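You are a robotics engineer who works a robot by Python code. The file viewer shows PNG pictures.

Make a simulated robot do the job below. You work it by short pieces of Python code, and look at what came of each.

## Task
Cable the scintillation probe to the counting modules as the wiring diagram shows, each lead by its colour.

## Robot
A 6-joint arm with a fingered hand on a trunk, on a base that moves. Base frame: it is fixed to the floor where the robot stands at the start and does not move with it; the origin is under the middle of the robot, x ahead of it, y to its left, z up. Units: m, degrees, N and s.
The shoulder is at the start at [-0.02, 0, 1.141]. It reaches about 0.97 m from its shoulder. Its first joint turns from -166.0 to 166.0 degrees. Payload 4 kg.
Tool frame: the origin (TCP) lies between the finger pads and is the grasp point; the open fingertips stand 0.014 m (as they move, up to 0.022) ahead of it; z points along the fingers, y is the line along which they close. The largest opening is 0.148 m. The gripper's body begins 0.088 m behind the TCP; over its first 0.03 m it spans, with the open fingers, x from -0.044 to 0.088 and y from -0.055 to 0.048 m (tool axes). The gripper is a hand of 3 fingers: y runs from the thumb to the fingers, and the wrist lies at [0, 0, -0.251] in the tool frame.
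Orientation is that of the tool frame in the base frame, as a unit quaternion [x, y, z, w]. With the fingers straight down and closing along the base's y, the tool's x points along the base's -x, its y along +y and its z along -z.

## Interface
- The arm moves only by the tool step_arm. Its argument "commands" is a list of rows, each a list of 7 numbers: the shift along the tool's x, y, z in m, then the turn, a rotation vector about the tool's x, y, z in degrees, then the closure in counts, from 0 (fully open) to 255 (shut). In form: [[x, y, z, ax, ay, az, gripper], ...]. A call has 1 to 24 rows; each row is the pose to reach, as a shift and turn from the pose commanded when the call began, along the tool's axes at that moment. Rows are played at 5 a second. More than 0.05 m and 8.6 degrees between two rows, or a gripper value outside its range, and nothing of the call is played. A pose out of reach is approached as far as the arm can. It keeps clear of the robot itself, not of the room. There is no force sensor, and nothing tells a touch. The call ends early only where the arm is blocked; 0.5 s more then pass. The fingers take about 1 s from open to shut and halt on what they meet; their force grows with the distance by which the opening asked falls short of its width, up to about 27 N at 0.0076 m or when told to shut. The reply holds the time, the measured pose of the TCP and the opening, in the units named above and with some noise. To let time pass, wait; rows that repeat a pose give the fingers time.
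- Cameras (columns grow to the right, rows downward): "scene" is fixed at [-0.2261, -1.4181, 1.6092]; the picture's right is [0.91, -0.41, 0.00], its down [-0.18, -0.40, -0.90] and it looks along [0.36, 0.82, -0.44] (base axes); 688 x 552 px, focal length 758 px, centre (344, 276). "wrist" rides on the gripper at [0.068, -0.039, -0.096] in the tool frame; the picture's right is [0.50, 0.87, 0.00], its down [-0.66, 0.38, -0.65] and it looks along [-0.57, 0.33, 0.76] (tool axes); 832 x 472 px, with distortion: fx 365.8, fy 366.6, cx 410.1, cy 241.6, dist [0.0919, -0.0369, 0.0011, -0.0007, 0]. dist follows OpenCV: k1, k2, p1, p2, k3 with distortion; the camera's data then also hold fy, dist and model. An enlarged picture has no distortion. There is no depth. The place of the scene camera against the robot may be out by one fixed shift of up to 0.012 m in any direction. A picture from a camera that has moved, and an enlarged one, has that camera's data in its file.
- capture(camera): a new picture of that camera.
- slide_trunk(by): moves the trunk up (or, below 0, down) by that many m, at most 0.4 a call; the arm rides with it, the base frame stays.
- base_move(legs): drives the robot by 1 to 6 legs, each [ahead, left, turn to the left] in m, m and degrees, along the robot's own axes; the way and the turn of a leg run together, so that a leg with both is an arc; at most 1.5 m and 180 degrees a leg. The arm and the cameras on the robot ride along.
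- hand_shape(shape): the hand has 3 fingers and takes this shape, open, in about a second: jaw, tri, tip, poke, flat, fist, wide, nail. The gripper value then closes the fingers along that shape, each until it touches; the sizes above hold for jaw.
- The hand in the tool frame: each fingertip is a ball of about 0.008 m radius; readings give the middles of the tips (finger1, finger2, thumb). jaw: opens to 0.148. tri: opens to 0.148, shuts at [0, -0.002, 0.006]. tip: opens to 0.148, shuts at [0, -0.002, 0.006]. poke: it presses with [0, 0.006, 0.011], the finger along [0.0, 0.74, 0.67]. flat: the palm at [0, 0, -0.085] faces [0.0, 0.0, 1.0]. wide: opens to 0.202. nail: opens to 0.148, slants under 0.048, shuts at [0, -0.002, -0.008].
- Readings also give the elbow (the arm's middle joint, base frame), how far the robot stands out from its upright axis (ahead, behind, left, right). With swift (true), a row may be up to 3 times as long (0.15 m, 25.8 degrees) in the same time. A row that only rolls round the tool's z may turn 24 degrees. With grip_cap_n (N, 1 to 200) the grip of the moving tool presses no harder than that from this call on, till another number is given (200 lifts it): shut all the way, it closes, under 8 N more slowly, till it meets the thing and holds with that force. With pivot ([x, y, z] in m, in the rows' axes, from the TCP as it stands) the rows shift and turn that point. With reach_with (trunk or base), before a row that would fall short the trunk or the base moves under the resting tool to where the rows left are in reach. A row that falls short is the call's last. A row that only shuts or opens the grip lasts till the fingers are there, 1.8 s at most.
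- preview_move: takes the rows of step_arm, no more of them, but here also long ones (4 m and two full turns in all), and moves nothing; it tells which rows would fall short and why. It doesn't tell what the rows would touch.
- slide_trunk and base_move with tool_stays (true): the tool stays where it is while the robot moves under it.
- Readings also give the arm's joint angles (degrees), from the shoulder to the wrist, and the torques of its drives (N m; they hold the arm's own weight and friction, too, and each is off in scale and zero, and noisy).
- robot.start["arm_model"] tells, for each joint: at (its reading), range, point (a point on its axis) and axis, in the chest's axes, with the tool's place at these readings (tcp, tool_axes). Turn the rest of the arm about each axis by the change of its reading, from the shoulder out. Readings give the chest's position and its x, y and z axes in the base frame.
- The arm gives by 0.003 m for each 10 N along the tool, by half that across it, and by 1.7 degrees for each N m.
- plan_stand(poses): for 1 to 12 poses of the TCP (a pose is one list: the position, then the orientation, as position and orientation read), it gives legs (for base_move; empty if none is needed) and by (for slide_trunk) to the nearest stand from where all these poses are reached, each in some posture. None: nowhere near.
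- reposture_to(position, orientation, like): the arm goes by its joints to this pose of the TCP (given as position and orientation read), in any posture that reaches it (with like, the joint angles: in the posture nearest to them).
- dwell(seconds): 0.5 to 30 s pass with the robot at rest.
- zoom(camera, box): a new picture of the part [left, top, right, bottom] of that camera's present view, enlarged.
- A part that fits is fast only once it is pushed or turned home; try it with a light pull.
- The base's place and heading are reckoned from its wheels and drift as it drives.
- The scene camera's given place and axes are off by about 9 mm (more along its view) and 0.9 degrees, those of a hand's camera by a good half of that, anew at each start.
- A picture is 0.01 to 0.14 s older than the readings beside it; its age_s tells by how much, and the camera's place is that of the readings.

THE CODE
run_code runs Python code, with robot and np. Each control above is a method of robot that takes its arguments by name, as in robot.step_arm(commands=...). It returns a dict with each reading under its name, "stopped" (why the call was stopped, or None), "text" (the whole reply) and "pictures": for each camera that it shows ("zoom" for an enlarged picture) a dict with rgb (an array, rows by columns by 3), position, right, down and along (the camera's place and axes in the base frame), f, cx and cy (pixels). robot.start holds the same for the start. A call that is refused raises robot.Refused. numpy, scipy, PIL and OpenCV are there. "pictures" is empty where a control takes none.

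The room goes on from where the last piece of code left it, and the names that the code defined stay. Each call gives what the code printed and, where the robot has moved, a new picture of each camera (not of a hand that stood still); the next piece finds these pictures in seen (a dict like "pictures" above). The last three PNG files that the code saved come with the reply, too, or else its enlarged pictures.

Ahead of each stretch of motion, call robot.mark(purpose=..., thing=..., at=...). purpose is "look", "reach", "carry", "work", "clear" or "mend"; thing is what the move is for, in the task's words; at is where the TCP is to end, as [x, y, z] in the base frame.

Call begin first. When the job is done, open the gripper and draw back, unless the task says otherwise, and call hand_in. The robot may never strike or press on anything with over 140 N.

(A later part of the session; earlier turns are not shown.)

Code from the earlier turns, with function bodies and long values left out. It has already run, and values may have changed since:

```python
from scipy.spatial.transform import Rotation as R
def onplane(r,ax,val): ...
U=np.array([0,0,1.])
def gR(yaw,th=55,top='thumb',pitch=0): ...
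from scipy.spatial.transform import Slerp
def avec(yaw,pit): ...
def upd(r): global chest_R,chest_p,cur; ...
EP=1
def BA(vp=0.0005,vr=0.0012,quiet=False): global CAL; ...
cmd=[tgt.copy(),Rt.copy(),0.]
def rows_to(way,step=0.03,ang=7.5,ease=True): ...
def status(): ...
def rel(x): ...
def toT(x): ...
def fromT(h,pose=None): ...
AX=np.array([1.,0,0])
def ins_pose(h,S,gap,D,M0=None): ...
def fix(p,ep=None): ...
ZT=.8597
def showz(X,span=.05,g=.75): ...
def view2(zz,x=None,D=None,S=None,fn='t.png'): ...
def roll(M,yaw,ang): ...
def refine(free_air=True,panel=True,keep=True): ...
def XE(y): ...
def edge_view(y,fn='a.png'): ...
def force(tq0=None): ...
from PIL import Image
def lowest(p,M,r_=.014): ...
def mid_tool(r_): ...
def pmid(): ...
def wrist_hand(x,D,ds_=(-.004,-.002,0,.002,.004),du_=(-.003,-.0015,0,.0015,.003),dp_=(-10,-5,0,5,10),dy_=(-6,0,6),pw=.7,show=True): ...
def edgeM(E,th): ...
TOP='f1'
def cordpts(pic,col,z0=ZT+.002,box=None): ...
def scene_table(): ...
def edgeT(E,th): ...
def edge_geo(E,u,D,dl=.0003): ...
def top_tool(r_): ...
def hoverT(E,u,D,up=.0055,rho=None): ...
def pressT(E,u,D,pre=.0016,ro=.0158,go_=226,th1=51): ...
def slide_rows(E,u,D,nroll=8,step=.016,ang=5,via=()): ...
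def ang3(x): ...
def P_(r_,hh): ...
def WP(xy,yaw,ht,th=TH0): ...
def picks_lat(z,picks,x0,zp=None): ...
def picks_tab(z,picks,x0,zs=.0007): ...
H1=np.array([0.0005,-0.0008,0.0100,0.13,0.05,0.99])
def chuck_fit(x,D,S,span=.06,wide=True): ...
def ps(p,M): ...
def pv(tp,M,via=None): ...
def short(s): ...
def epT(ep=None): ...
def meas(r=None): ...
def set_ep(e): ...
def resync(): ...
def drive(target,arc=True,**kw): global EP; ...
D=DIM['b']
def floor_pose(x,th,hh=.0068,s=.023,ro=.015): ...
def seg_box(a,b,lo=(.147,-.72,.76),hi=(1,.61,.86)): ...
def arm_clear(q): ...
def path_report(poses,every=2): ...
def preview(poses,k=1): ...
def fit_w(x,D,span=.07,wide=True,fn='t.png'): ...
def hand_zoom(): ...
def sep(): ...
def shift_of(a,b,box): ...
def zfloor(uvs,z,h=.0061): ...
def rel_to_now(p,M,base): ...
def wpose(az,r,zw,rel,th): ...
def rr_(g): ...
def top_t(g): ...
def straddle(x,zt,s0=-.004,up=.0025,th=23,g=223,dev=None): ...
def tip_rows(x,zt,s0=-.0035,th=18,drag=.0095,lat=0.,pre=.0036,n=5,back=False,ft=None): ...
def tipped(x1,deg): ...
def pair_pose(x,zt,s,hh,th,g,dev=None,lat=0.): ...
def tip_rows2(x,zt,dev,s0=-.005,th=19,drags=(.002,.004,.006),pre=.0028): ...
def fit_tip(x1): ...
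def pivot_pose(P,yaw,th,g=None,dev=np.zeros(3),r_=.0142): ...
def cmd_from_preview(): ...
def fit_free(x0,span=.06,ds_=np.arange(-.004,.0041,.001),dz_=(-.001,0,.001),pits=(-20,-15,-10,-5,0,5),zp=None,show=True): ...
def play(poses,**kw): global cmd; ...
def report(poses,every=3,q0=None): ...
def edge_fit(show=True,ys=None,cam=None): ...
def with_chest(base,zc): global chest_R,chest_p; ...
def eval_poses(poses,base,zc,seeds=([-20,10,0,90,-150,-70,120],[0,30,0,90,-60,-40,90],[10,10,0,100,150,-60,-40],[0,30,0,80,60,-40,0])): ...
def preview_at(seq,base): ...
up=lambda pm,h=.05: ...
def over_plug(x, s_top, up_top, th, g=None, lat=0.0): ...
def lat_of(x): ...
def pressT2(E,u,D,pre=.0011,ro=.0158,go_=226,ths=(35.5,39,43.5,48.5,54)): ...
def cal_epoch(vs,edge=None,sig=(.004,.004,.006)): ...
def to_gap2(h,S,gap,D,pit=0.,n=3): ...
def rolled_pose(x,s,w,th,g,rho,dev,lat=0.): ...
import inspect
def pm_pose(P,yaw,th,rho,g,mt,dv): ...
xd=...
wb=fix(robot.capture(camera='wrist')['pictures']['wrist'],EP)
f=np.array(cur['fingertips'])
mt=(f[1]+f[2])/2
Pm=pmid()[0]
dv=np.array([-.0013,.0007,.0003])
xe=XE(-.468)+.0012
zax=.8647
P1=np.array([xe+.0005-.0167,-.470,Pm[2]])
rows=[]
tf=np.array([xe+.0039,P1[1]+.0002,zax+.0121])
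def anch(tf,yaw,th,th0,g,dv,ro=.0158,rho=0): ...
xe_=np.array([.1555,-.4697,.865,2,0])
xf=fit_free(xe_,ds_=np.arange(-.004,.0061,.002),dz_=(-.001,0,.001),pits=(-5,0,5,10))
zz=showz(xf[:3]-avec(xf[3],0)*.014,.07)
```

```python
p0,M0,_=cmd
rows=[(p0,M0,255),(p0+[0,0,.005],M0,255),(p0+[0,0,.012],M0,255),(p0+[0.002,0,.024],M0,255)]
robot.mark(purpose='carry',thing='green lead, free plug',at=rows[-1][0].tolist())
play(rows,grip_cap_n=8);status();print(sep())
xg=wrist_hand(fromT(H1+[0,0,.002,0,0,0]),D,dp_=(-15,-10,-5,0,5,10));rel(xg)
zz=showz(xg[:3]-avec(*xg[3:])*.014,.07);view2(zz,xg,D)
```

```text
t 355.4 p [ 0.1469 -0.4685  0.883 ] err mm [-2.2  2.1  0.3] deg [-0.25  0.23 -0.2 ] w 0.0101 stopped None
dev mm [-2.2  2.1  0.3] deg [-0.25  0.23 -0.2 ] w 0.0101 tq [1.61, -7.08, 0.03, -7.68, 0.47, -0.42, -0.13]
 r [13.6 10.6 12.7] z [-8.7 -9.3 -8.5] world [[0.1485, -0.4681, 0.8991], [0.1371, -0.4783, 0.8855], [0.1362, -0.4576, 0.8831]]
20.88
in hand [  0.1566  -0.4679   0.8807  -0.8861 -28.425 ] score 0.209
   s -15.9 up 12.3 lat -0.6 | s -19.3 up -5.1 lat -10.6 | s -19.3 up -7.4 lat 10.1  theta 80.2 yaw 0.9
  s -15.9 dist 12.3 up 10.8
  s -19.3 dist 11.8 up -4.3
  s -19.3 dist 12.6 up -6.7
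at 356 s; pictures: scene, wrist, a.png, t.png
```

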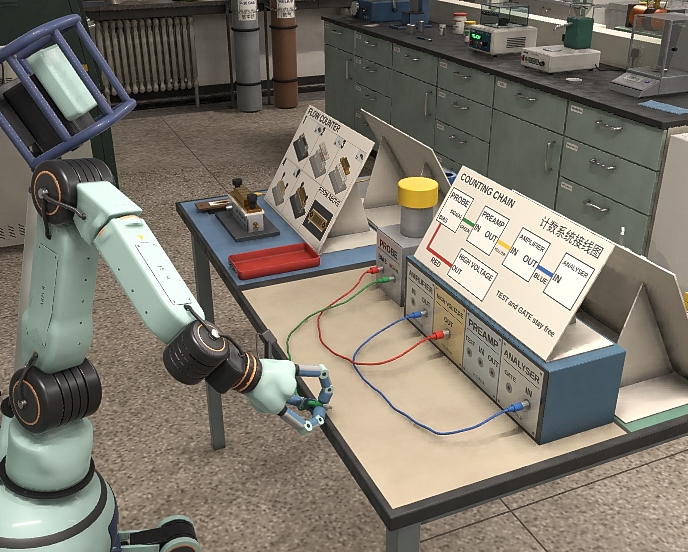

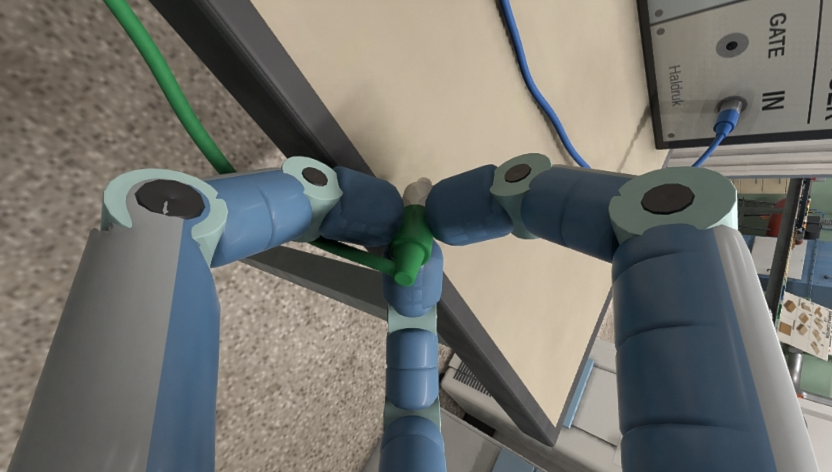

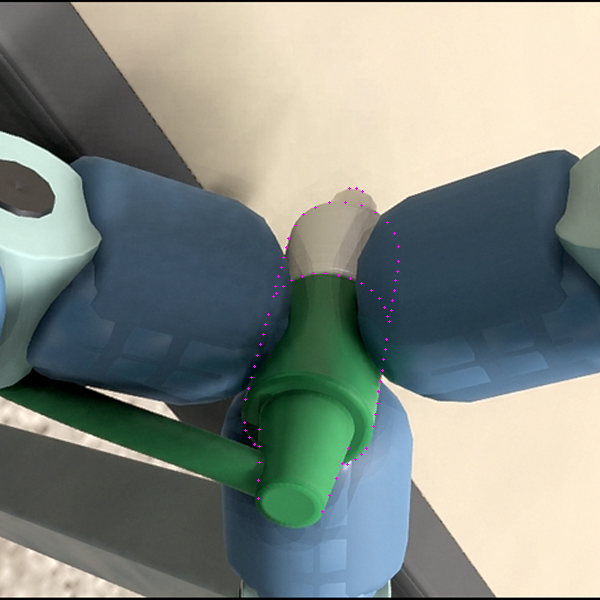

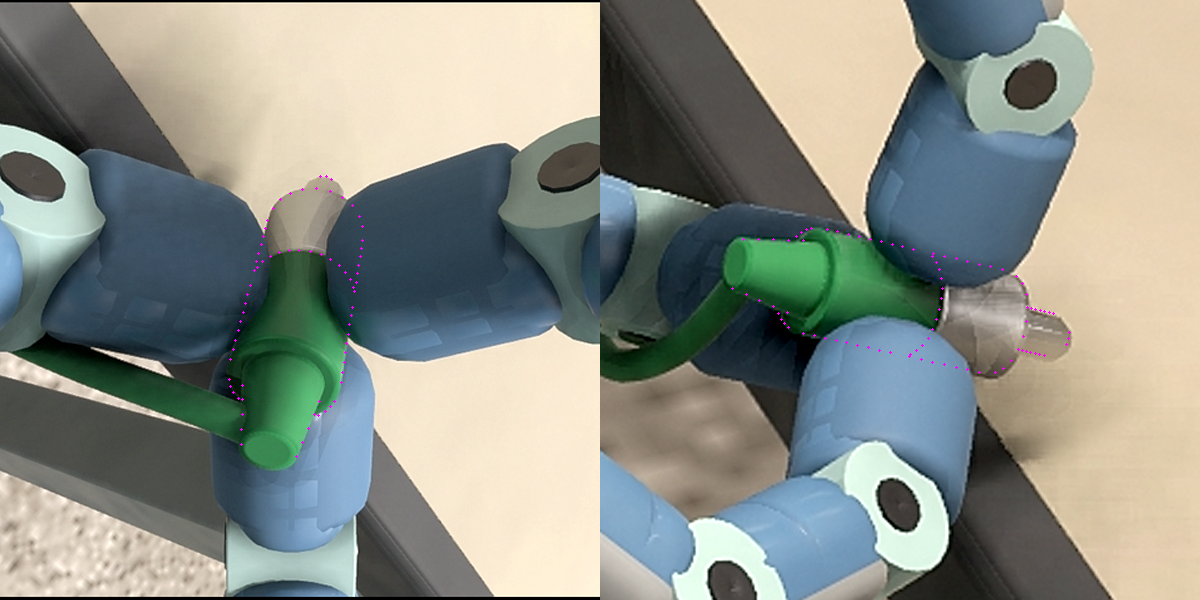

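```python
hN=toT(xg);S=np.array(CAL['F']['pre_in']);DEV=np.array([-.0018,.0014,.0002])
p,M=ins_pose(hN,S,.014,D,gR(0,80,'f1'));p=p-DEV
Mm=Slerp([0,1],R.from_matrix([cmd[1],M]))(.45).as_matrix()
rows=rows_to([(np.array([.215,-.481,.925]),Mm,255),(p+[-.06,0,.006],M,255),(p,M,255)],step=.03)
report(rows,2);preview(rows);print([lowest(*r_[:2]) for r_ in rows[::3]],lowest(p,M))
```

```text
0 [ 0.168 -0.474  0.901] [ 54.  -6. 125. -95. -55. 127.] 0.0 {}
2 [ 0.212 -0.481  0.925] [ 51.  -3. 122. -85. -56. 121.] 0.0 {}
4 [ 0.267 -0.492  0.923] [ 46.   4. 118. -73. -56. 113.] 0.0 {}
6 [ 0.325 -0.501  0.919] [ 41.  11. 111. -61. -57. 106.] 0.0 {}
8 [ 0.376 -0.502  0.914] [ 36.  17. 104. -57. -54. 105.] 0.0 {}
9 [ 0.4   -0.502  0.912] [ 34.  19. 100. -57. -51. 105.] 0.0 {'f1tip': 12, 'f2tip': 16, 'thtip': 16}
10 every row is in reach
fingertips at the last pose, as now bent (base frame): [[0.393, -0.504, 0.928], [0.39, -0.513, 0.909], [0.39, -0.493, 0.908]]
[{'f1tip': 41, 'f1k1': 62, 'f1k2': 93, 'f2tip': 23, 'f2k1': 22, 'f2k2': 37, 'thtip': 23, 'thk1': 22, 'thk2': 38, 'cam': 123, 'palm': 80, 'wrist': 204}, {'f1tip': 67, 'f1k1': 87, 'f1k2': 115, 'f2tip': 47, 'f2k1': 42, 'f2k2': 42, 'thtip': 47, 'thk1': 42, 'thk2': 42, 'cam': 125, 'palm': 62, 'wrist': 156}, {'f1tip': 63, 'f1k1': 81, 'f1k2': 105, 'f2tip': 42, 'f2k1': 33, 'f2k2': 28, 'thtip': 42, 'thk1': 33, 'thk2': 28, 'cam': 103, 'palm': 37, 'wrist': 72}, {'f1tip': 56, 'f1k1': 73, 'f1k2': 97, 'f2tip': 35, 'f2k1': 25, 'f2k2': 19, 'thtip': 35, 'thk1': 25, 'thk2': 19, 'cam': 92, 'palm': 26, 'wrist': 37}] {'f1tip': 56, 'f1k1': 73, 'f1k2': 97, 'f2tip': 35, 'f2k1': 25, 'f2k2': 19, 'thtip': 35, 'thk1': 25, 'thk2': 19, 'cam': 92, 'palm': 26, 'wrist': 37}
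at 356 s; pictures: scene, wrist
```

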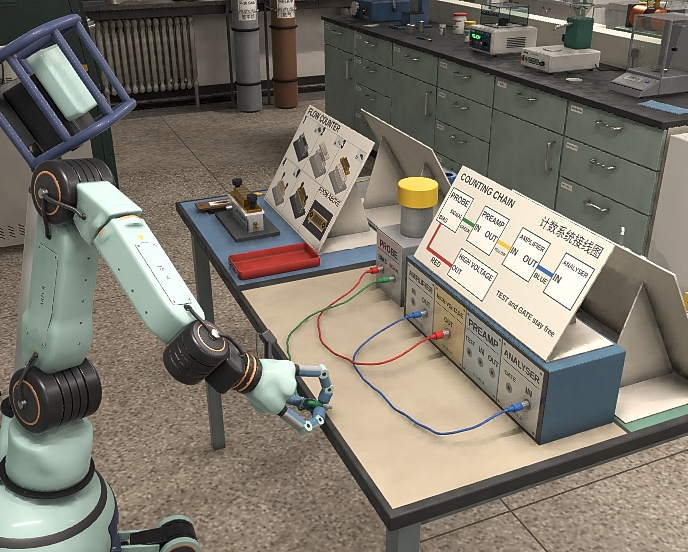

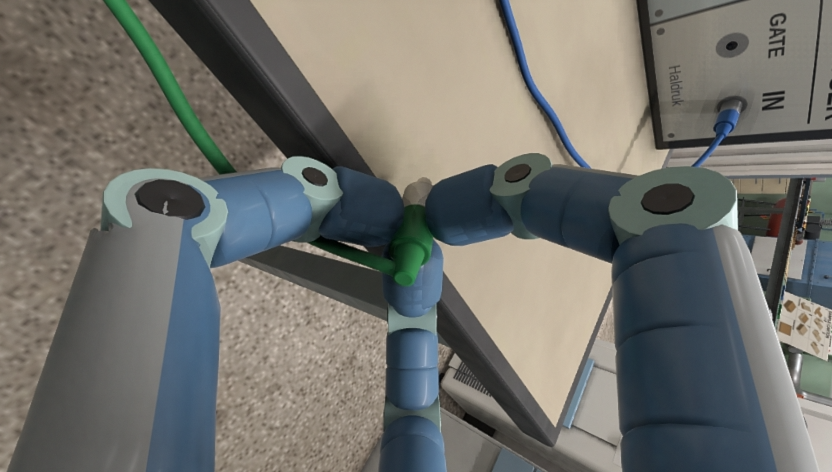

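```python
robot.mark(purpose='carry',thing='green lead, free plug to PREAMP IN',at=rows[-1][0].tolist())
play(rows,grip_cap_n=15);refine(free_air=False,keep=False);status()
xh,zz=chuck_fit(fromT(hN),D,S)
```

```text
t 358.0 p [ 0.3985 -0.501   0.9123] err mm [-2.   0.7  0.7] deg [-0.01 -0.06 -0.04] w 0.0081 stopped None
view ['test', 'pre_in', 'gate', 's_hv_br', 's_pre_bl', 's_an_br']
corr mm [ 0.07 -0.33 -0.55] deg [ 0.07 -0.    0.01] rms 0.048 dev [-2.   0.4  0. ]
dev mm [-2.   0.4  0. ] deg [ 0.06 -0.06 -0.03] w 0.0081 tq [3.08, -14.09, -0.04, -7.82, 0.47, -0.99, -0.09]
 r [13.6 10.  10.3] z [-8.7 -8.7 -8.8] world [[0.3923, -0.5012, 0.9266], [0.3895, -0.5107, 0.9094], [0.3888, -0.4927, 0.9079]]
fit [ 0.4086 -0.501   0.9126  0.7867 -6.0784] 0.164
   s -17.7 up 12.1 lat 0.1 | s -18.8 up -5.2 lat -9.4 | s -19.1 up -6.8 lat 8.6  theta 86.3 yaw 0.1
  angles f1-f2 119 f2-th 112 th-f1 128
tip - socket mm [-13.77  -1.21  -2.73] yaw,pitch [ 0.8 -6.1]
at 358 s; pictures: scene, wrist, t.png
```

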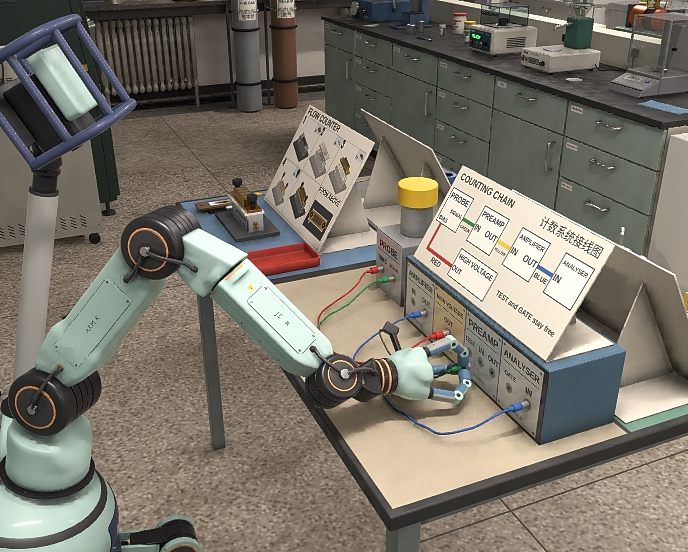

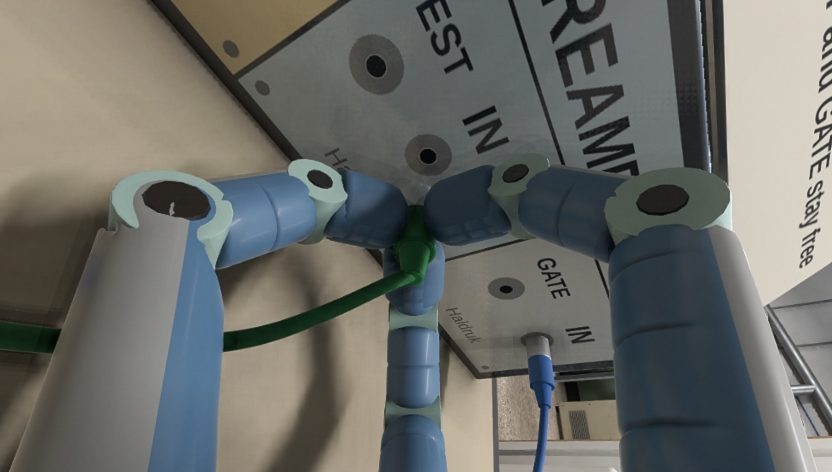

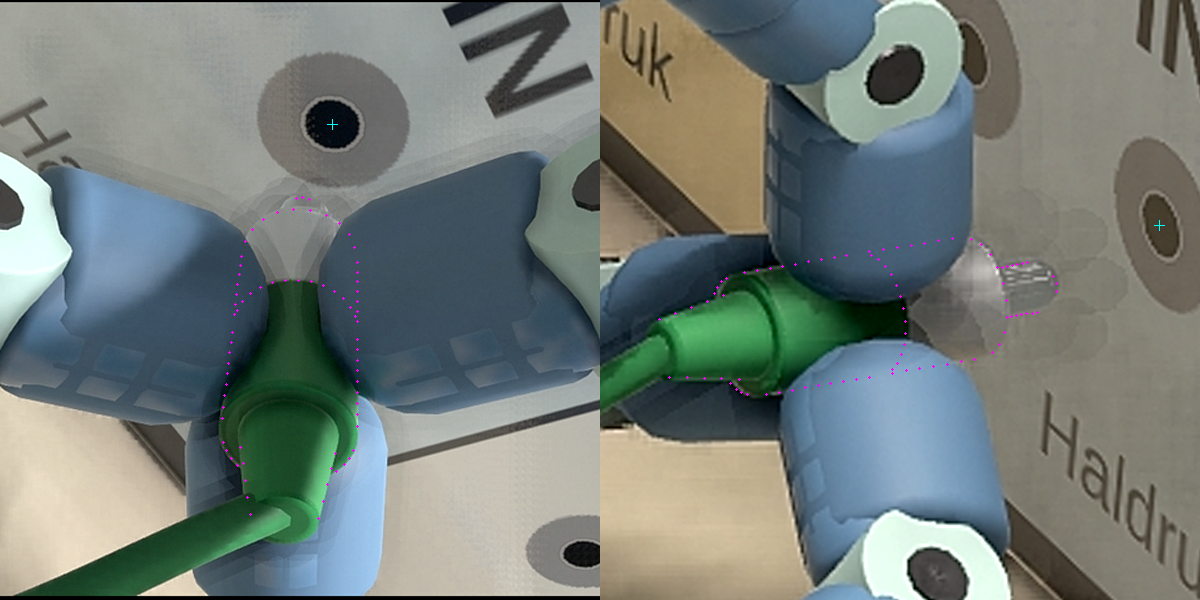

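```python
hN=toT(xh);rows=to_gap2(hN,S,.0028,D,pit=-2.0);print(lowest(*rows[-1][:2]));preview(rows)
robot.mark(purpose='carry',thing='green lead, free plug to PREAMP IN',at=rows[-1][0].tolist())
play(rows,grip_cap_n=15);refine(free_air=False,keep=False);status()
xh,zz=chuck_fit(fromT(hN),D,S,wide=False)
```

```text
{'f1tip': 58, 'f1k1': 74, 'f1k2': 96, 'f2tip': 37, 'f2k1': 26, 'f2k2': 18, 'thtip': 37, 'thk1': 26, 'thk2': 18, 'cam': 86, 'palm': 20, 'wrist': 21}
3 every row is in reach
fingertips at the last pose, as now bent (base frame): [[0.403, -0.502, 0.929], [0.401, -0.511, 0.911], [0.401, -0.493, 0.91]]
t 359.1 p [ 0.4096 -0.5006  0.9132] err mm [-1.9 -0.4  0.2] deg [-0.07  0.28 -0.24] w 0.0073 stopped None
view ['test', 'gate', 's_hv_br', 's_pre_bl', 's_an_br']
corr mm [-0.41  0.51  0.29] deg [0.   0.   0.04] rms 0.077 dev [-2.3  0.2  0.5]
dev mm [-2.3  0.2  0.5] deg [-0.06  0.28 -0.21] w 0.0073 tq [2.61, -13.88, -0.09, -8.18, 0.38, -0.87, 0.01]
 r [13.6 10.  10.1] z [-8.7 -8.7 -8.6] world [[0.402, -0.4998, 0.928], [0.4002, -0.5093, 0.9107], [0.4002, -0.4911, 0.9098]]
fit [ 0.4192 -0.4996  0.9151 -0.0805 -2.2402] 0.179
   s -17.7 up 12.1 lat -0.2 | s -18.8 up -5.2 lat -9.7 | s -18.8 up -6.0 lat 8.5  theta 86.2 yaw 0.0
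  angles f1-f2 117 f2-th 116 th-f1 126
tip - socket mm [-3.12  0.03  0.36] yaw,pitch [-0.1 -2.2]
at 359 s; pictures: scene, wrist, t.png
```

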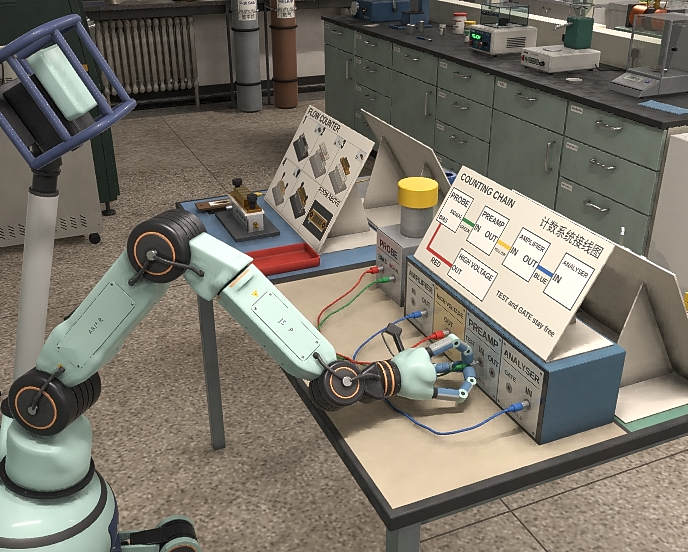

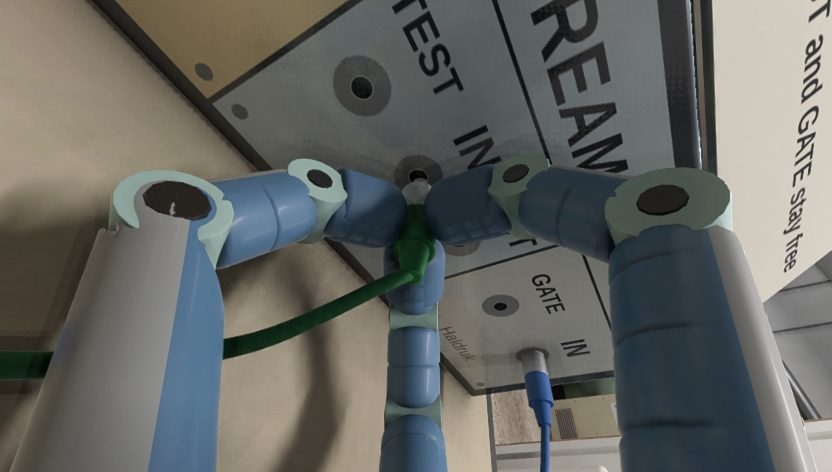

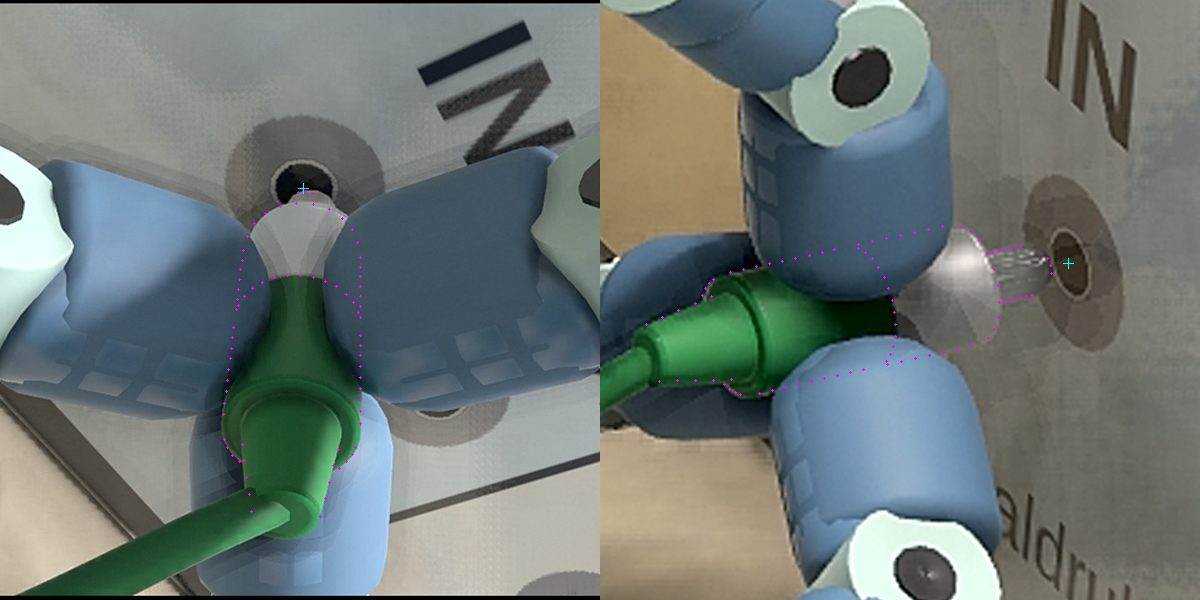

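```python
hN=toT(xh);tq0=np.array(cur['joint torques']);p0,M0,_=cmd;c=np.array([0,0,-.0002])
rows=[(p0+c+AX*d,M0,255) for d in(.002,.0055,.009)]
robot.mark(purpose='work',thing='green lead, plug into PREAMP IN',at=(p0+AX*.0195).tolist())
play(rows,grip_cap_n=15);refine(free_air=False,keep=False);status();force(tq0)
xh,zz=chuck_fit(fromT(hN),D,S,wide=False)
```

```text
t 360.1 p [ 0.4168 -0.4994  0.9129] err mm [-3.7  0.9  0.1] deg [-0.11  0.33 -0.26] w 0.0077 stopped None
view ['test', 'pre_out', 'gate', 's_hv_br', 's_pre_bl', 's_an_br']
corr mm [-0.83 -0.72  0.73] deg [ 0.06 -0.02  0.02] rms 0.077 dev [-4.5  0.2  0.7]
dev mm [-4.5  0.2  0.7] deg [-0.04  0.31 -0.25] w 0.0077 tq [1.0, -14.55, -0.05, -9.07, 0.43, -1.15, -0.1]
 r [13.2 10.  10. ] z [-9.6 -8.7 -9.1] world [[0.4079, -0.501, 0.9277], [0.407, -0.5092, 0.9107], [0.4065, -0.4913, 0.9097]]
force on world N [3.6 0.7 0.6]
fit [ 0.4258 -0.4996  0.9145  0.4178 -3.9111] 0.19
   s -18.8 up 11.9 lat -1.3 | s -18.6 up -5.1 lat -9.5 | s -18.9 up -6.1 lat 8.5  theta 87.9 yaw -0.5
  angles f1-f2 112 f2-th 116 th-f1 132
tip - socket mm [ 3.43  0.11 -0.5 ] yaw,pitch [ 0.4 -3.9]
at 360 s; pictures: scene, wrist, t.png
```

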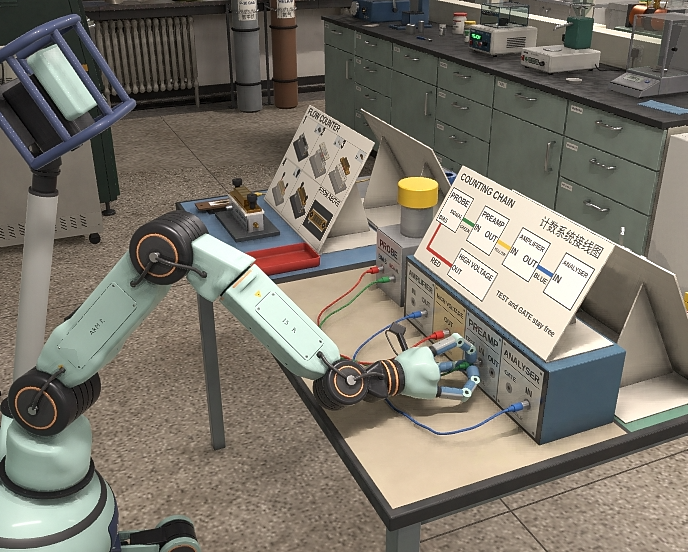

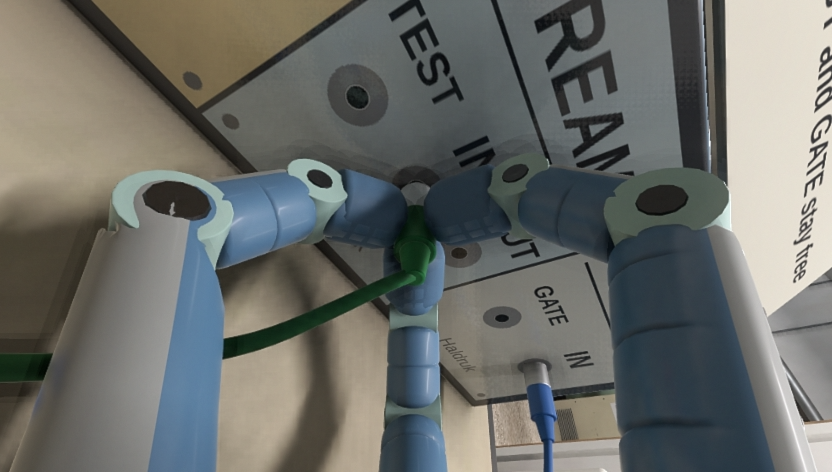

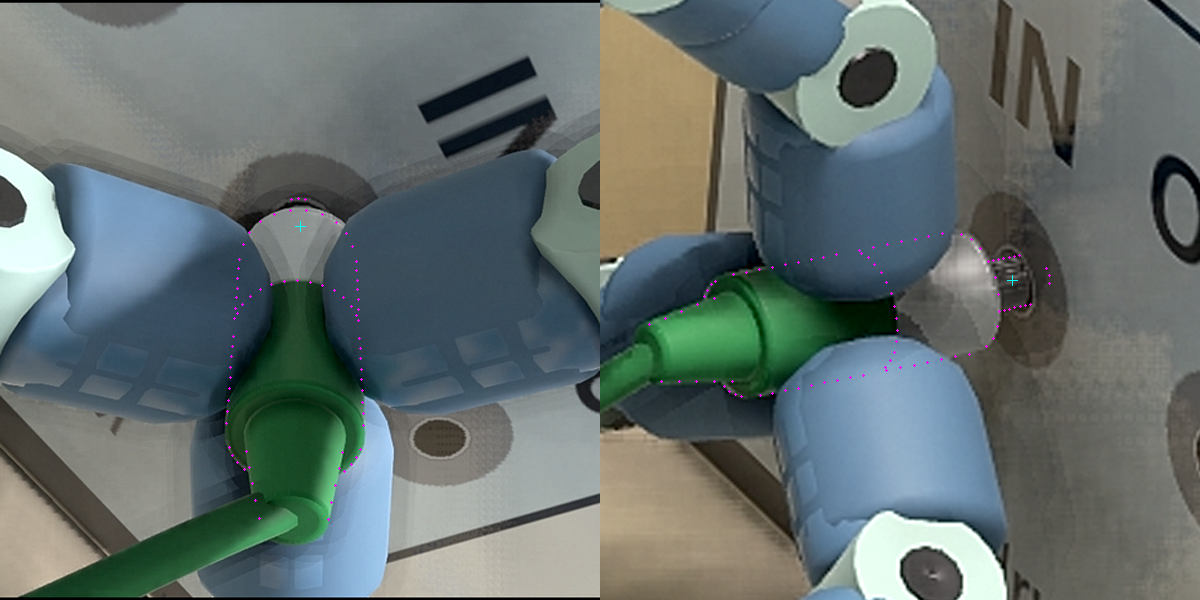

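```python
hN=toT(xh);p0,M0,_=cmd;c=np.array([0,0,-.0006])
rows=[(p0+c*u+AX*.0105*u,M0,255) for u in(.3,.65,1)]
play(rows,grip_cap_n=15);refine(free_air=False,keep=False);status();force(tq0)
xh,zz=chuck_fit(fromT(hN),D,S,wide=False)
```

```text
t 361.0 p [ 0.4237 -0.4997  0.9137] err mm [-7.4  0.6  1.4] deg [-0.06  0.2  -0.24] w 0.0092 stopped None
view ['test', 'pre_out', 'gate', 's_hv_br', 's_pre_bl', 's_an_br']
corr mm [-0.77 -0.51 -0.5 ] deg [ 0.07 -0.01  0.02] rms 0.084 dev [-8.1  0.1  0.9]
dev mm [-8.1  0.1  0.9] deg [ 0.    0.19 -0.22] w 0.0092 tq [-1.72, -14.41, 0.06, -11.35, 0.7, -1.14, -0.12]
 r [14.2 10.5 10. ] z [-9.7 -9.  -9.1] world [[0.4147, -0.5012, 0.9282], [0.4134, -0.5094, 0.909], [0.4134, -0.4913, 0.9092]]
force on world N [14.8 -0.3  0.6]
fit [ 0.4318 -0.4997  0.9143  0.5736 -2.8963] 0.189
   s -17.7 up 13.0 lat -1.3 | s -18.1 up -6.2 lat -9.5 | s -18.0 up -6.0 lat 8.5  theta 87.0 yaw -0.7
  angles f1-f2 117 f2-th 112 th-f1 131
tip - socket mm [ 9.42  0.08 -0.55] yaw,pitch [ 0.6 -2.9]
at 361 s; pictures: scene, wrist, t.png
```

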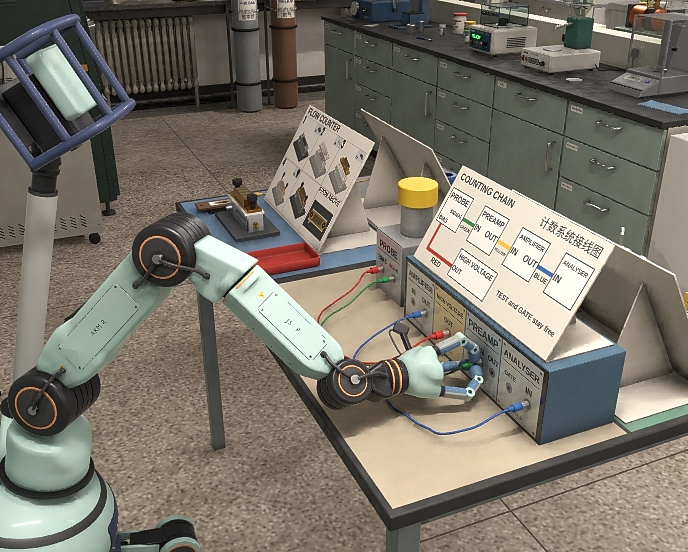

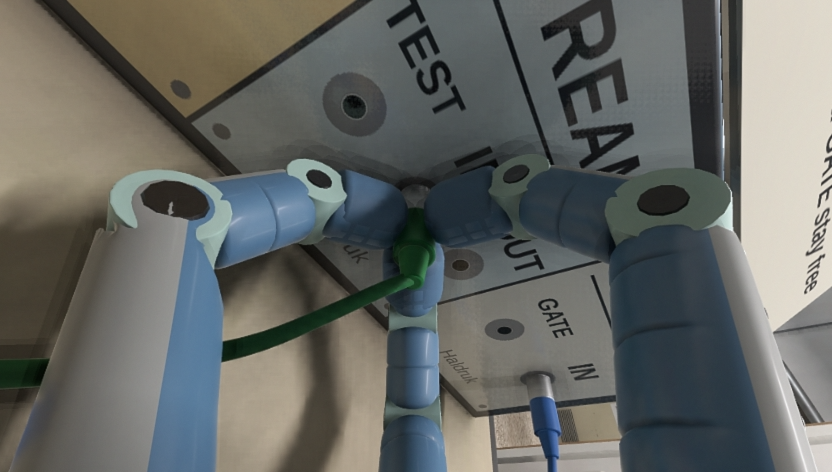

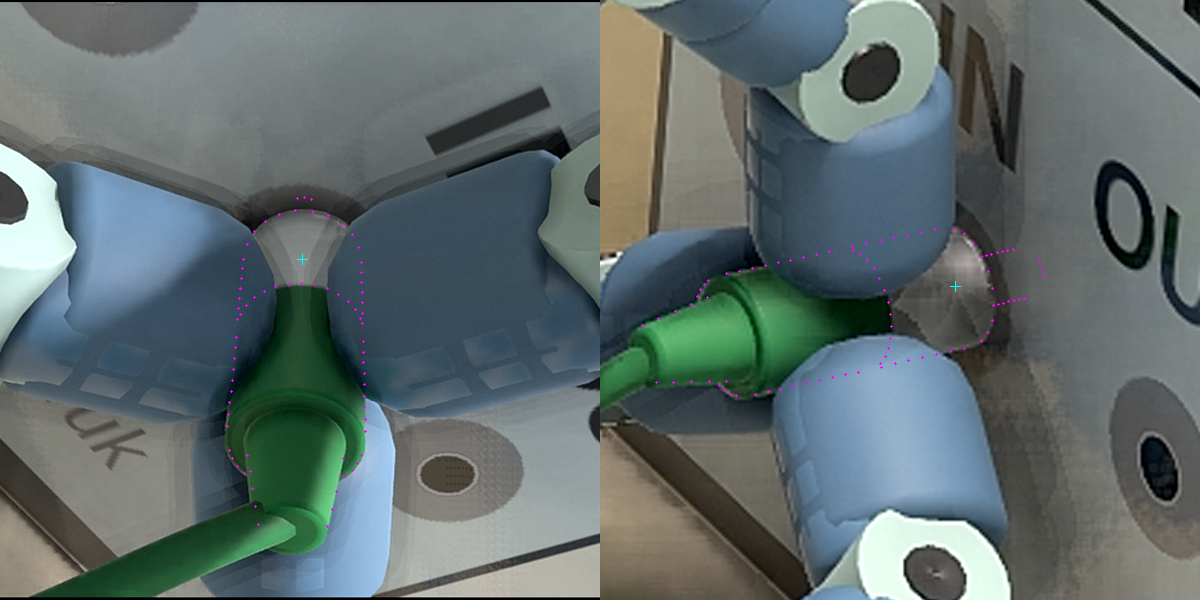

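```python
hN=toT(xh);p0,M0,_=cmd
rows=[(p0-AX*.0045,M0,255),(p0-AX*.0088,M0,255)]
play(rows,grip_cap_n=15);refine(free_air=False,keep=False);status();force(tq0)
xh,zz=chuck_fit(fromT(hN),D,S,wide=False)
```

```text
t 361.8 p [ 0.422  -0.4986  0.9117] err mm [-0.3  1.6 -0.5] deg [ 0.05  0.22 -0.14] w 0.0071 stopped None
view ['test', 'pre_out', 'gate', 's_hv_br', 's_pre_bl', 's_an_br']
corr mm [-0.92 -0.73  1.1 ] deg [-0.01  0.   -0.02] rms 0.056 dev [-1.2  0.9  0.6]
dev mm [-1.2  0.9  0.6] deg [ 0.05  0.22 -0.16] w 0.0071 tq [2.49, -14.93, -0.02, -7.16, 0.03, -1.28, -0.03]
 r [13.2 10.8  9.7] z [-8.  -8.2 -8.1] world [[0.4144, -0.5, 0.9267], [0.4124, -0.5091, 0.9089], [0.4124, -0.4912, 0.9086]]
force on world N [-5.4  2.6  0.7]
fit [ 0.4315 -0.4995  0.9142 -0.4705 -2.68  ] 0.181
   s -17.6 up 11.7 lat -0.6 | s -18.8 up -6.2 lat -9.7 | s -18.8 up -6.5 lat 8.2  theta 86.7 yaw 0.4
  angles f1-f2 119 f2-th 109 th-f1 132
tip - socket mm [ 9.14  0.08 -0.62] yaw,pitch [-0.5 -2.7]
at 362 s; pictures: scene, wrist, t.png
```

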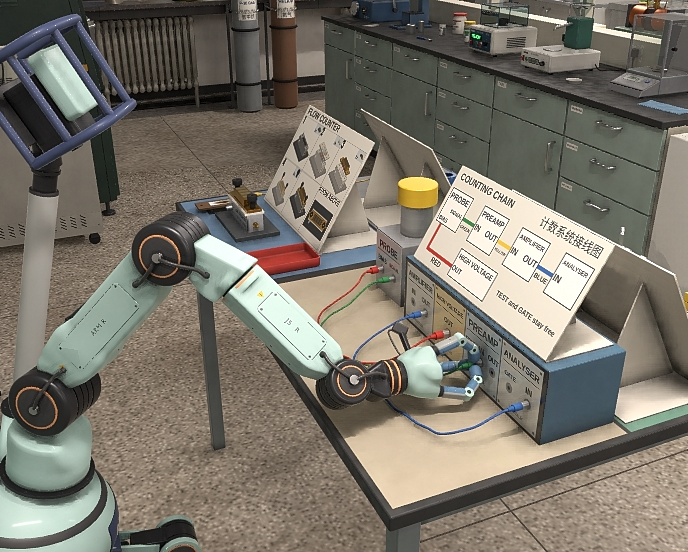

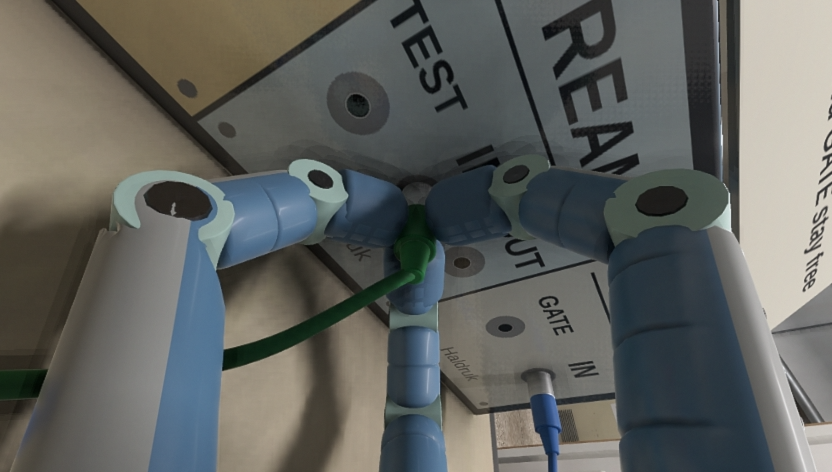

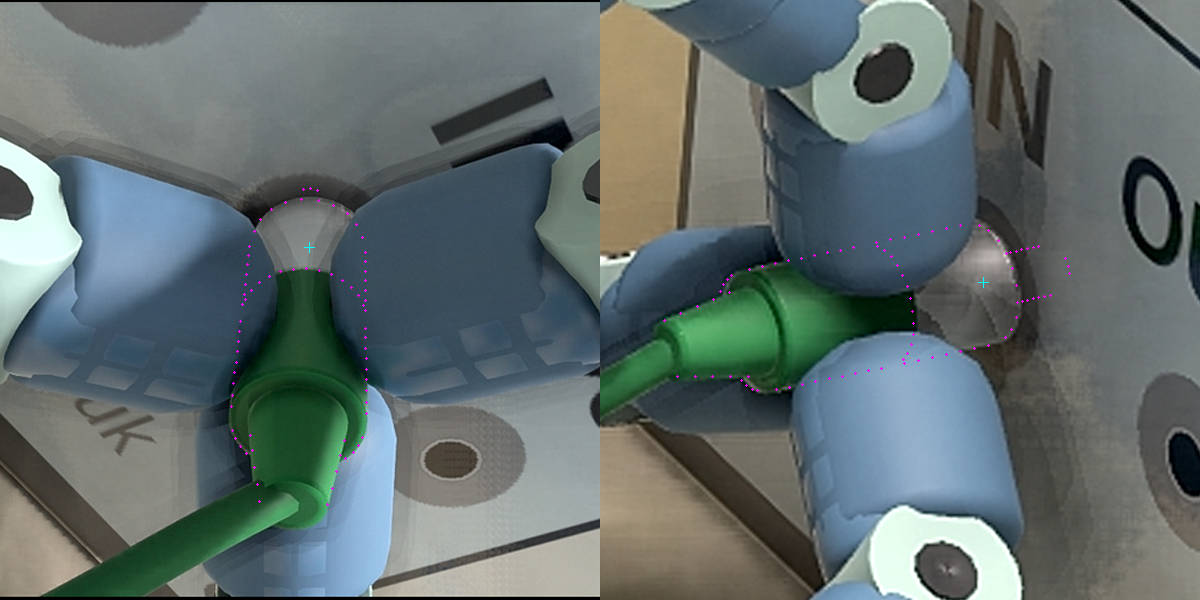

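```python
p0,M0,_=cmd;p0=p0+AX*.0008
rows=[(p0,M0,228),(p0,M0,205),(p0+[-.008,0,.002],M0,205),(p0+[-.022,0,.007],M0,205),(p0+[-.038,0,.018],M0,205),(p0+[-.058,0,.04],M0,205),(p0+[-.075,0,.065],M0,205)]
preview(rows)
robot.mark(purpose='clear',thing='green lead',at=rows[-1][0].tolist())
play(rows,grip_cap_n=15);status()
zz=showz(S-AX*.02,.1);view2(zz,np.r_[S,0,0],D,S)
```

```text
7 every row is in reach
fingertips at the last pose, as now bent (base frame): [[0.34, -0.502, 0.992], [0.338, -0.511, 0.974], [0.338, -0.493, 0.974]]
t 364.6 p [ 0.3467 -0.4983  0.9779] err mm [-1.3  2.   0.7] deg [ 0.03  0.2  -0.14] w 0.0282 stopped None
dev mm [-1.3  2.   0.7] deg [ 0.03  0.2  -0.14] w 0.0282 tq [2.1, -11.68, 0.09, -8.38, 0.5, -0.89, -0.13]
 r [23.1 23.  22.9] z [-7.4 -8.2 -7.4] world [[0.3417, -0.4972, 1.0016], [0.3373, -0.5183, 0.9674], [0.3381, -0.4784, 0.9675]]
at 365 s; pictures: scene, wrist, t.png
```

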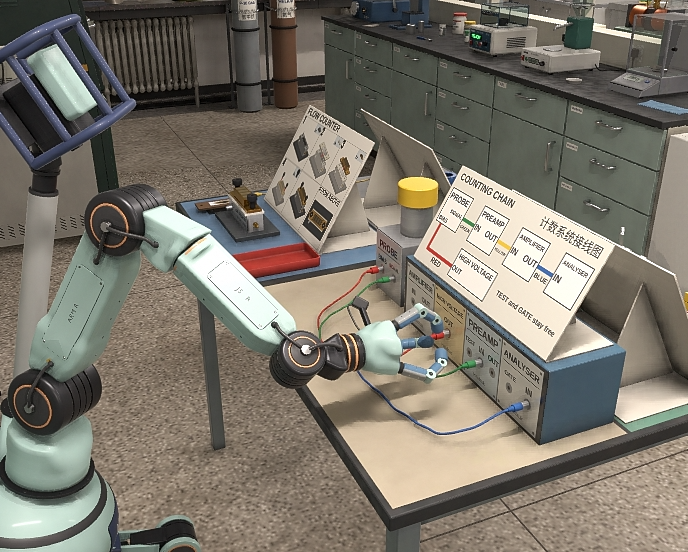

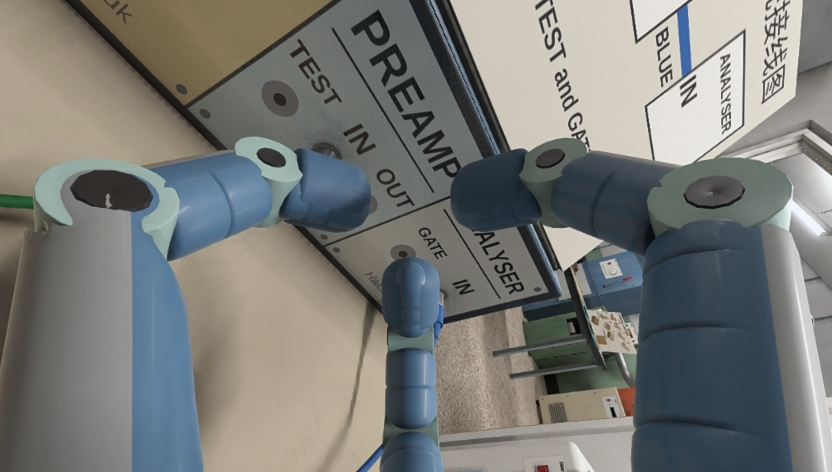

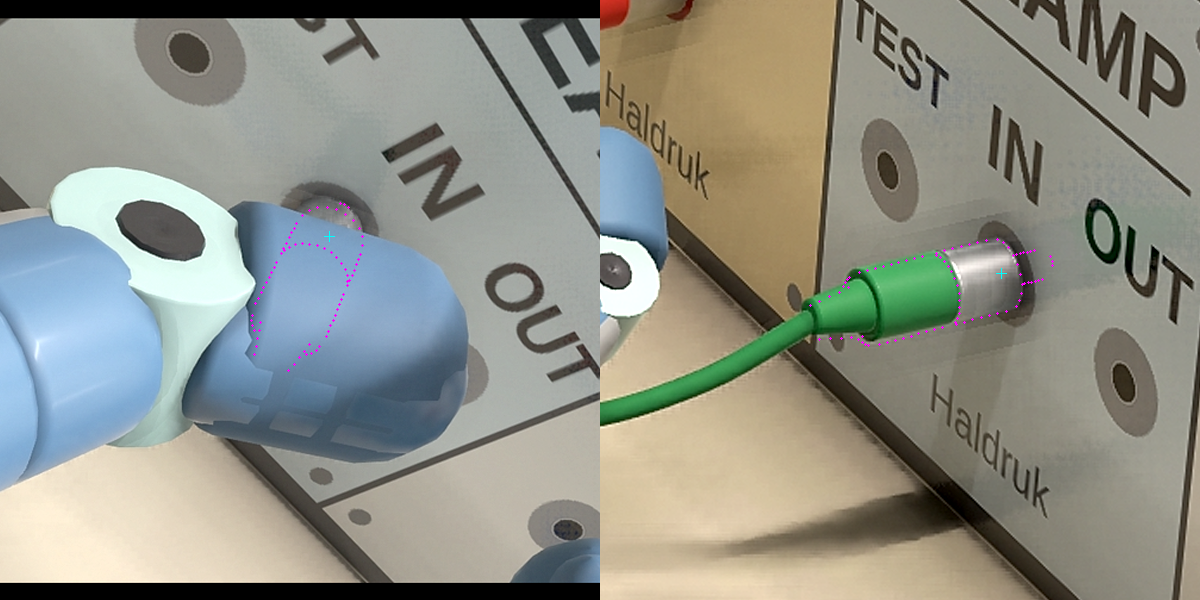

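```python
a=robot.zoom(camera='scene',box=[160,90,460,330])['pictures']['zoom'];Image.fromarray(a['rgb']).resize((1200,960),Image.BICUBIC).save('a.png')
b=robot.zoom(camera='scene',box=[200,150,320,246])['pictures']['zoom'];Image.fromarray(b['rgb']).resize((1200,960),Image.BICUBIC).save('b.png')
print(cur['text'] if 'text' in cur else cur.keys())
```

```text
clock: 364.6
position: [0.3468, -0.5019, 0.9766]
orientation: [0.719, 0.192, 0.645, 0.176]
grip_width: 0.0282
shape: nail
fingertips: [[0.0205, 0.0106, -0.0074], [-0.0199, 0.0116, -0.0082], [0.0002, -0.0229, -0.0074]]
joint angles: [39.3, 9.4, 0.0, 107.4, -57.9, -55.7, 108.3]
joint torques: [2.1, -11.68, 0.09, -8.38, 0.5, -0.89, -0.13]
elbow: [-0.0953, -0.2716, 1.1851]
joints allow a turn about the tool's z of: [60.0, -280.0]
trunk travel left (down, up): [0.0, 0.317]
robot x, y, heading: [-0.2377, -0.1949, -6.1]
stands out: [0.618, 0.307, 0.35, 0.329]
chest position: [-0.2796, -0.1908, 0.8581]
chest axes: [[0.9651, -0.099, -0.2423], [0.1021, 0.9948, 0.0001], [0.241, -0.0248, 0.9702]]
at 365 s; pictures: a.png, b.png
```

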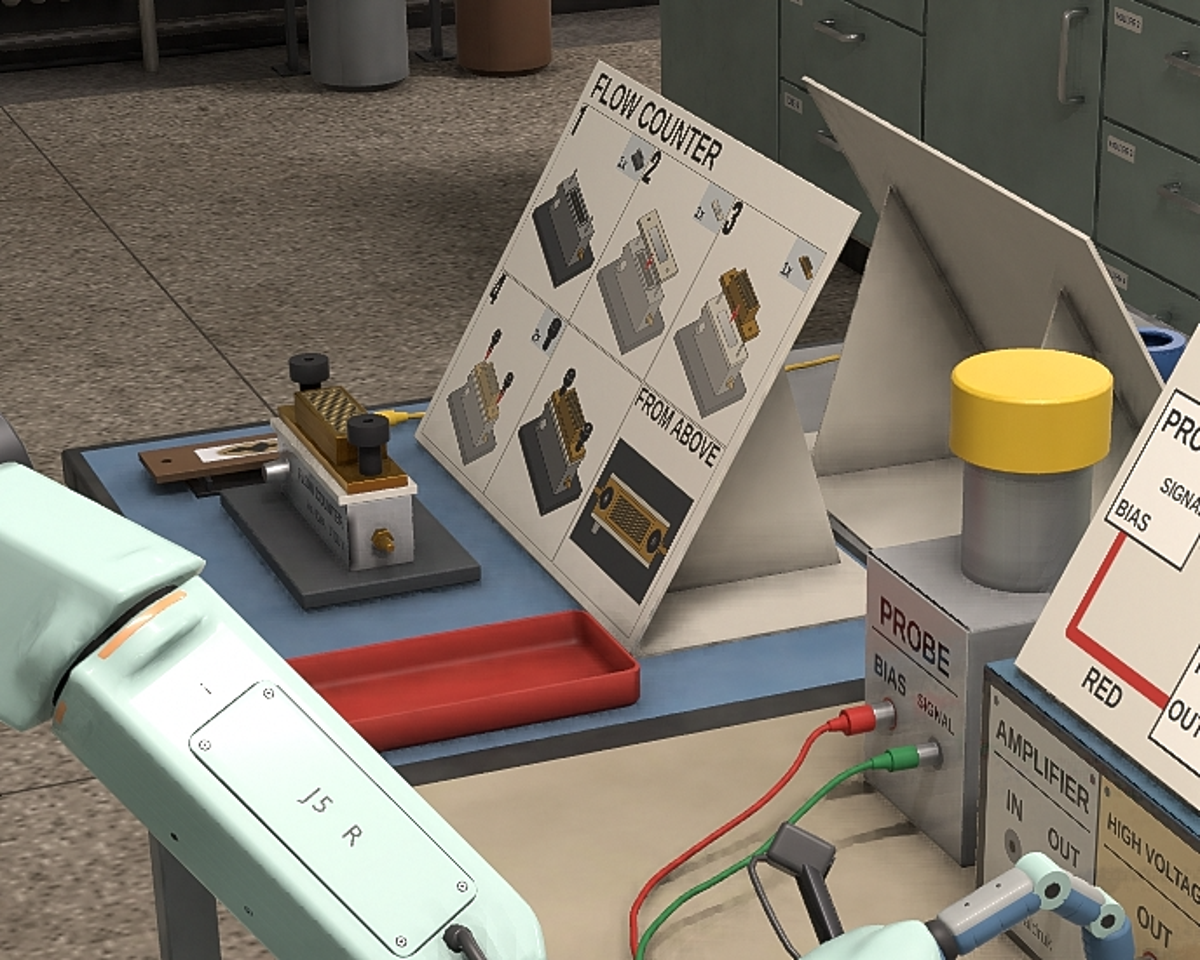

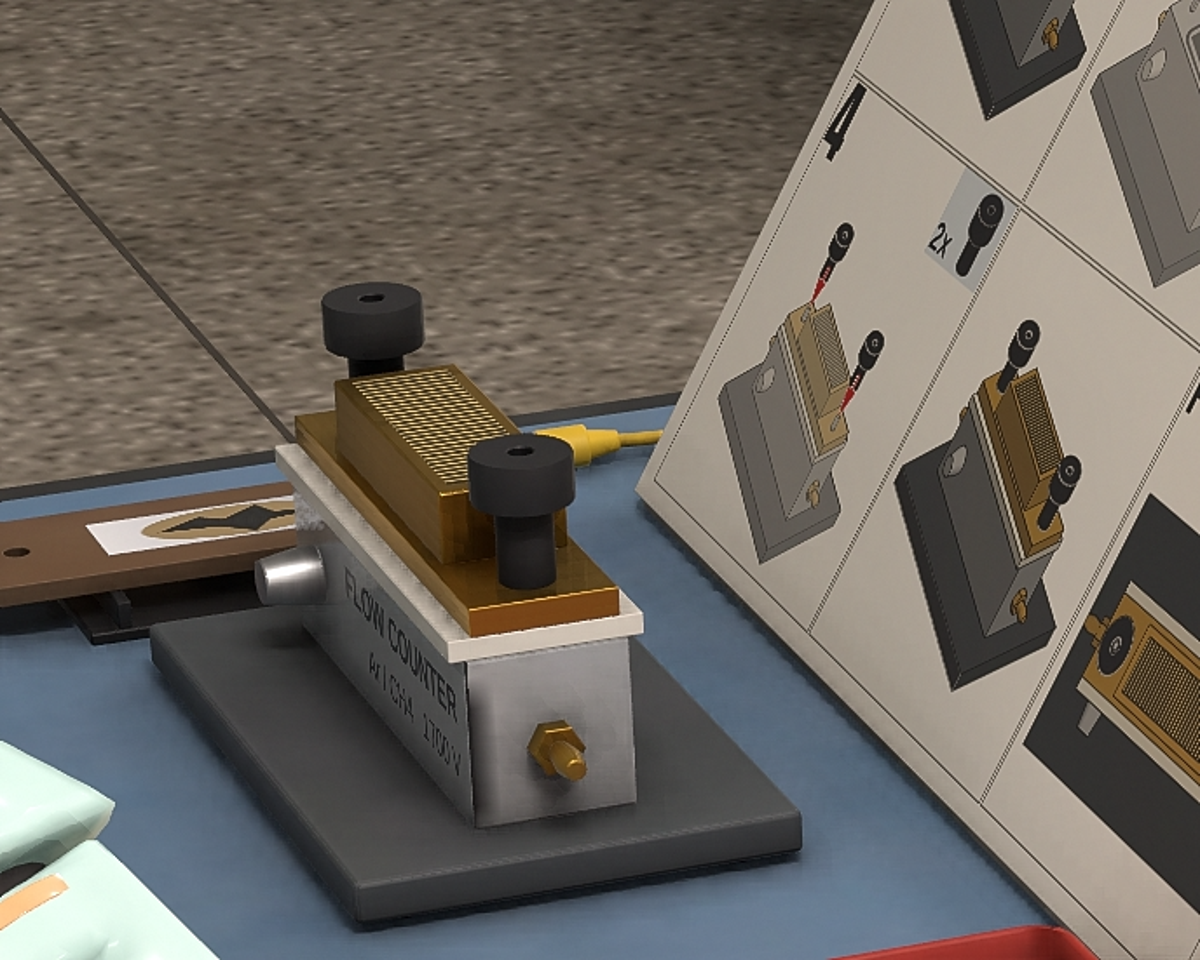

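```python
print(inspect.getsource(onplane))
fb=fix(b,EP);fa=fix(a,EP);kb=b['rgb'].shape[1]/1200;ka=a['rgb'].shape[1]/1200
def B_(u,v,z): return np.round(onplane(fb,np.array([(u+.5)*kb-.5,(v+.5)*kb-.5]),z),4)
def A_(u,v,z): return np.round(onplane(fa,np.array([(u+.5)*ka-.5,(v+.5)*ka-.5]),z),4)
print('plug body end',B_(588,445,ZT+.0061),'relief end',B_(620,440,ZT+.0061),'cord',B_(660,437,ZT+.003))
print('far edge outer',B_(0,489,ZT),B_(260,453,ZT),B_(680,393,ZT),'inner',B_(0,501,ZT),B_(260,464,ZT),B_(675,405,ZT))
print('board corner',B_(640,503,ZT),'board near corner',A_(638,655,ZT),'base back',A_(860,615,ZT))
print('counter base',B_(360,920,ZT),B_(802,850,ZT),B_(152,660,ZT))
print('brown',A_(140,455,ZT+.015),A_(155,480,ZT+.012),B_(295,482,ZT+.015),'black',B_(92,642,ZT))
print('table corner',A_(62,452,ZT),'cord far',A_(790,368,ZT+.003),A_(838,358,ZT+.003))
print('knobs',B_(372,297,ZT+.08),B_(522,450,ZT+.08))
c=robot.zoom(camera='scene',box=[330,140,470,252])['pictures']['zoom'];Image.fromarray(c['rgb']).resize((1200,960),Image.BICUBIC).save('a.png')
c2=robot.zoom(camera='scene',box=[548,180,688,292])['pictures']['zoom'];Image.fromarray(c2['rgb']).resize((1000,800),Image.BICUBIC).save('b.png')
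Image.fromarray(robot.start['pictures']['wrist']['rgb']).save('t.png')
```

```text
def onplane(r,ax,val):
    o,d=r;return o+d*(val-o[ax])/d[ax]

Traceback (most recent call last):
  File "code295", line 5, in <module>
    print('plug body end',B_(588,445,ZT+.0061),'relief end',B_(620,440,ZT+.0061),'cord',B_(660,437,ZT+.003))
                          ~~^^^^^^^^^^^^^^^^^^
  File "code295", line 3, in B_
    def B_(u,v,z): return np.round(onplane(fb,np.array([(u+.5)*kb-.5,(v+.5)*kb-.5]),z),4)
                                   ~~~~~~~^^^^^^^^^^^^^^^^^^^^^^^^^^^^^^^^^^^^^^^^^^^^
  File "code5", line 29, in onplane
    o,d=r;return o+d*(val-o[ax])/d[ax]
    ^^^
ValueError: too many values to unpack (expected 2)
at 365 s; pictures: none, as the robot has not moved
```

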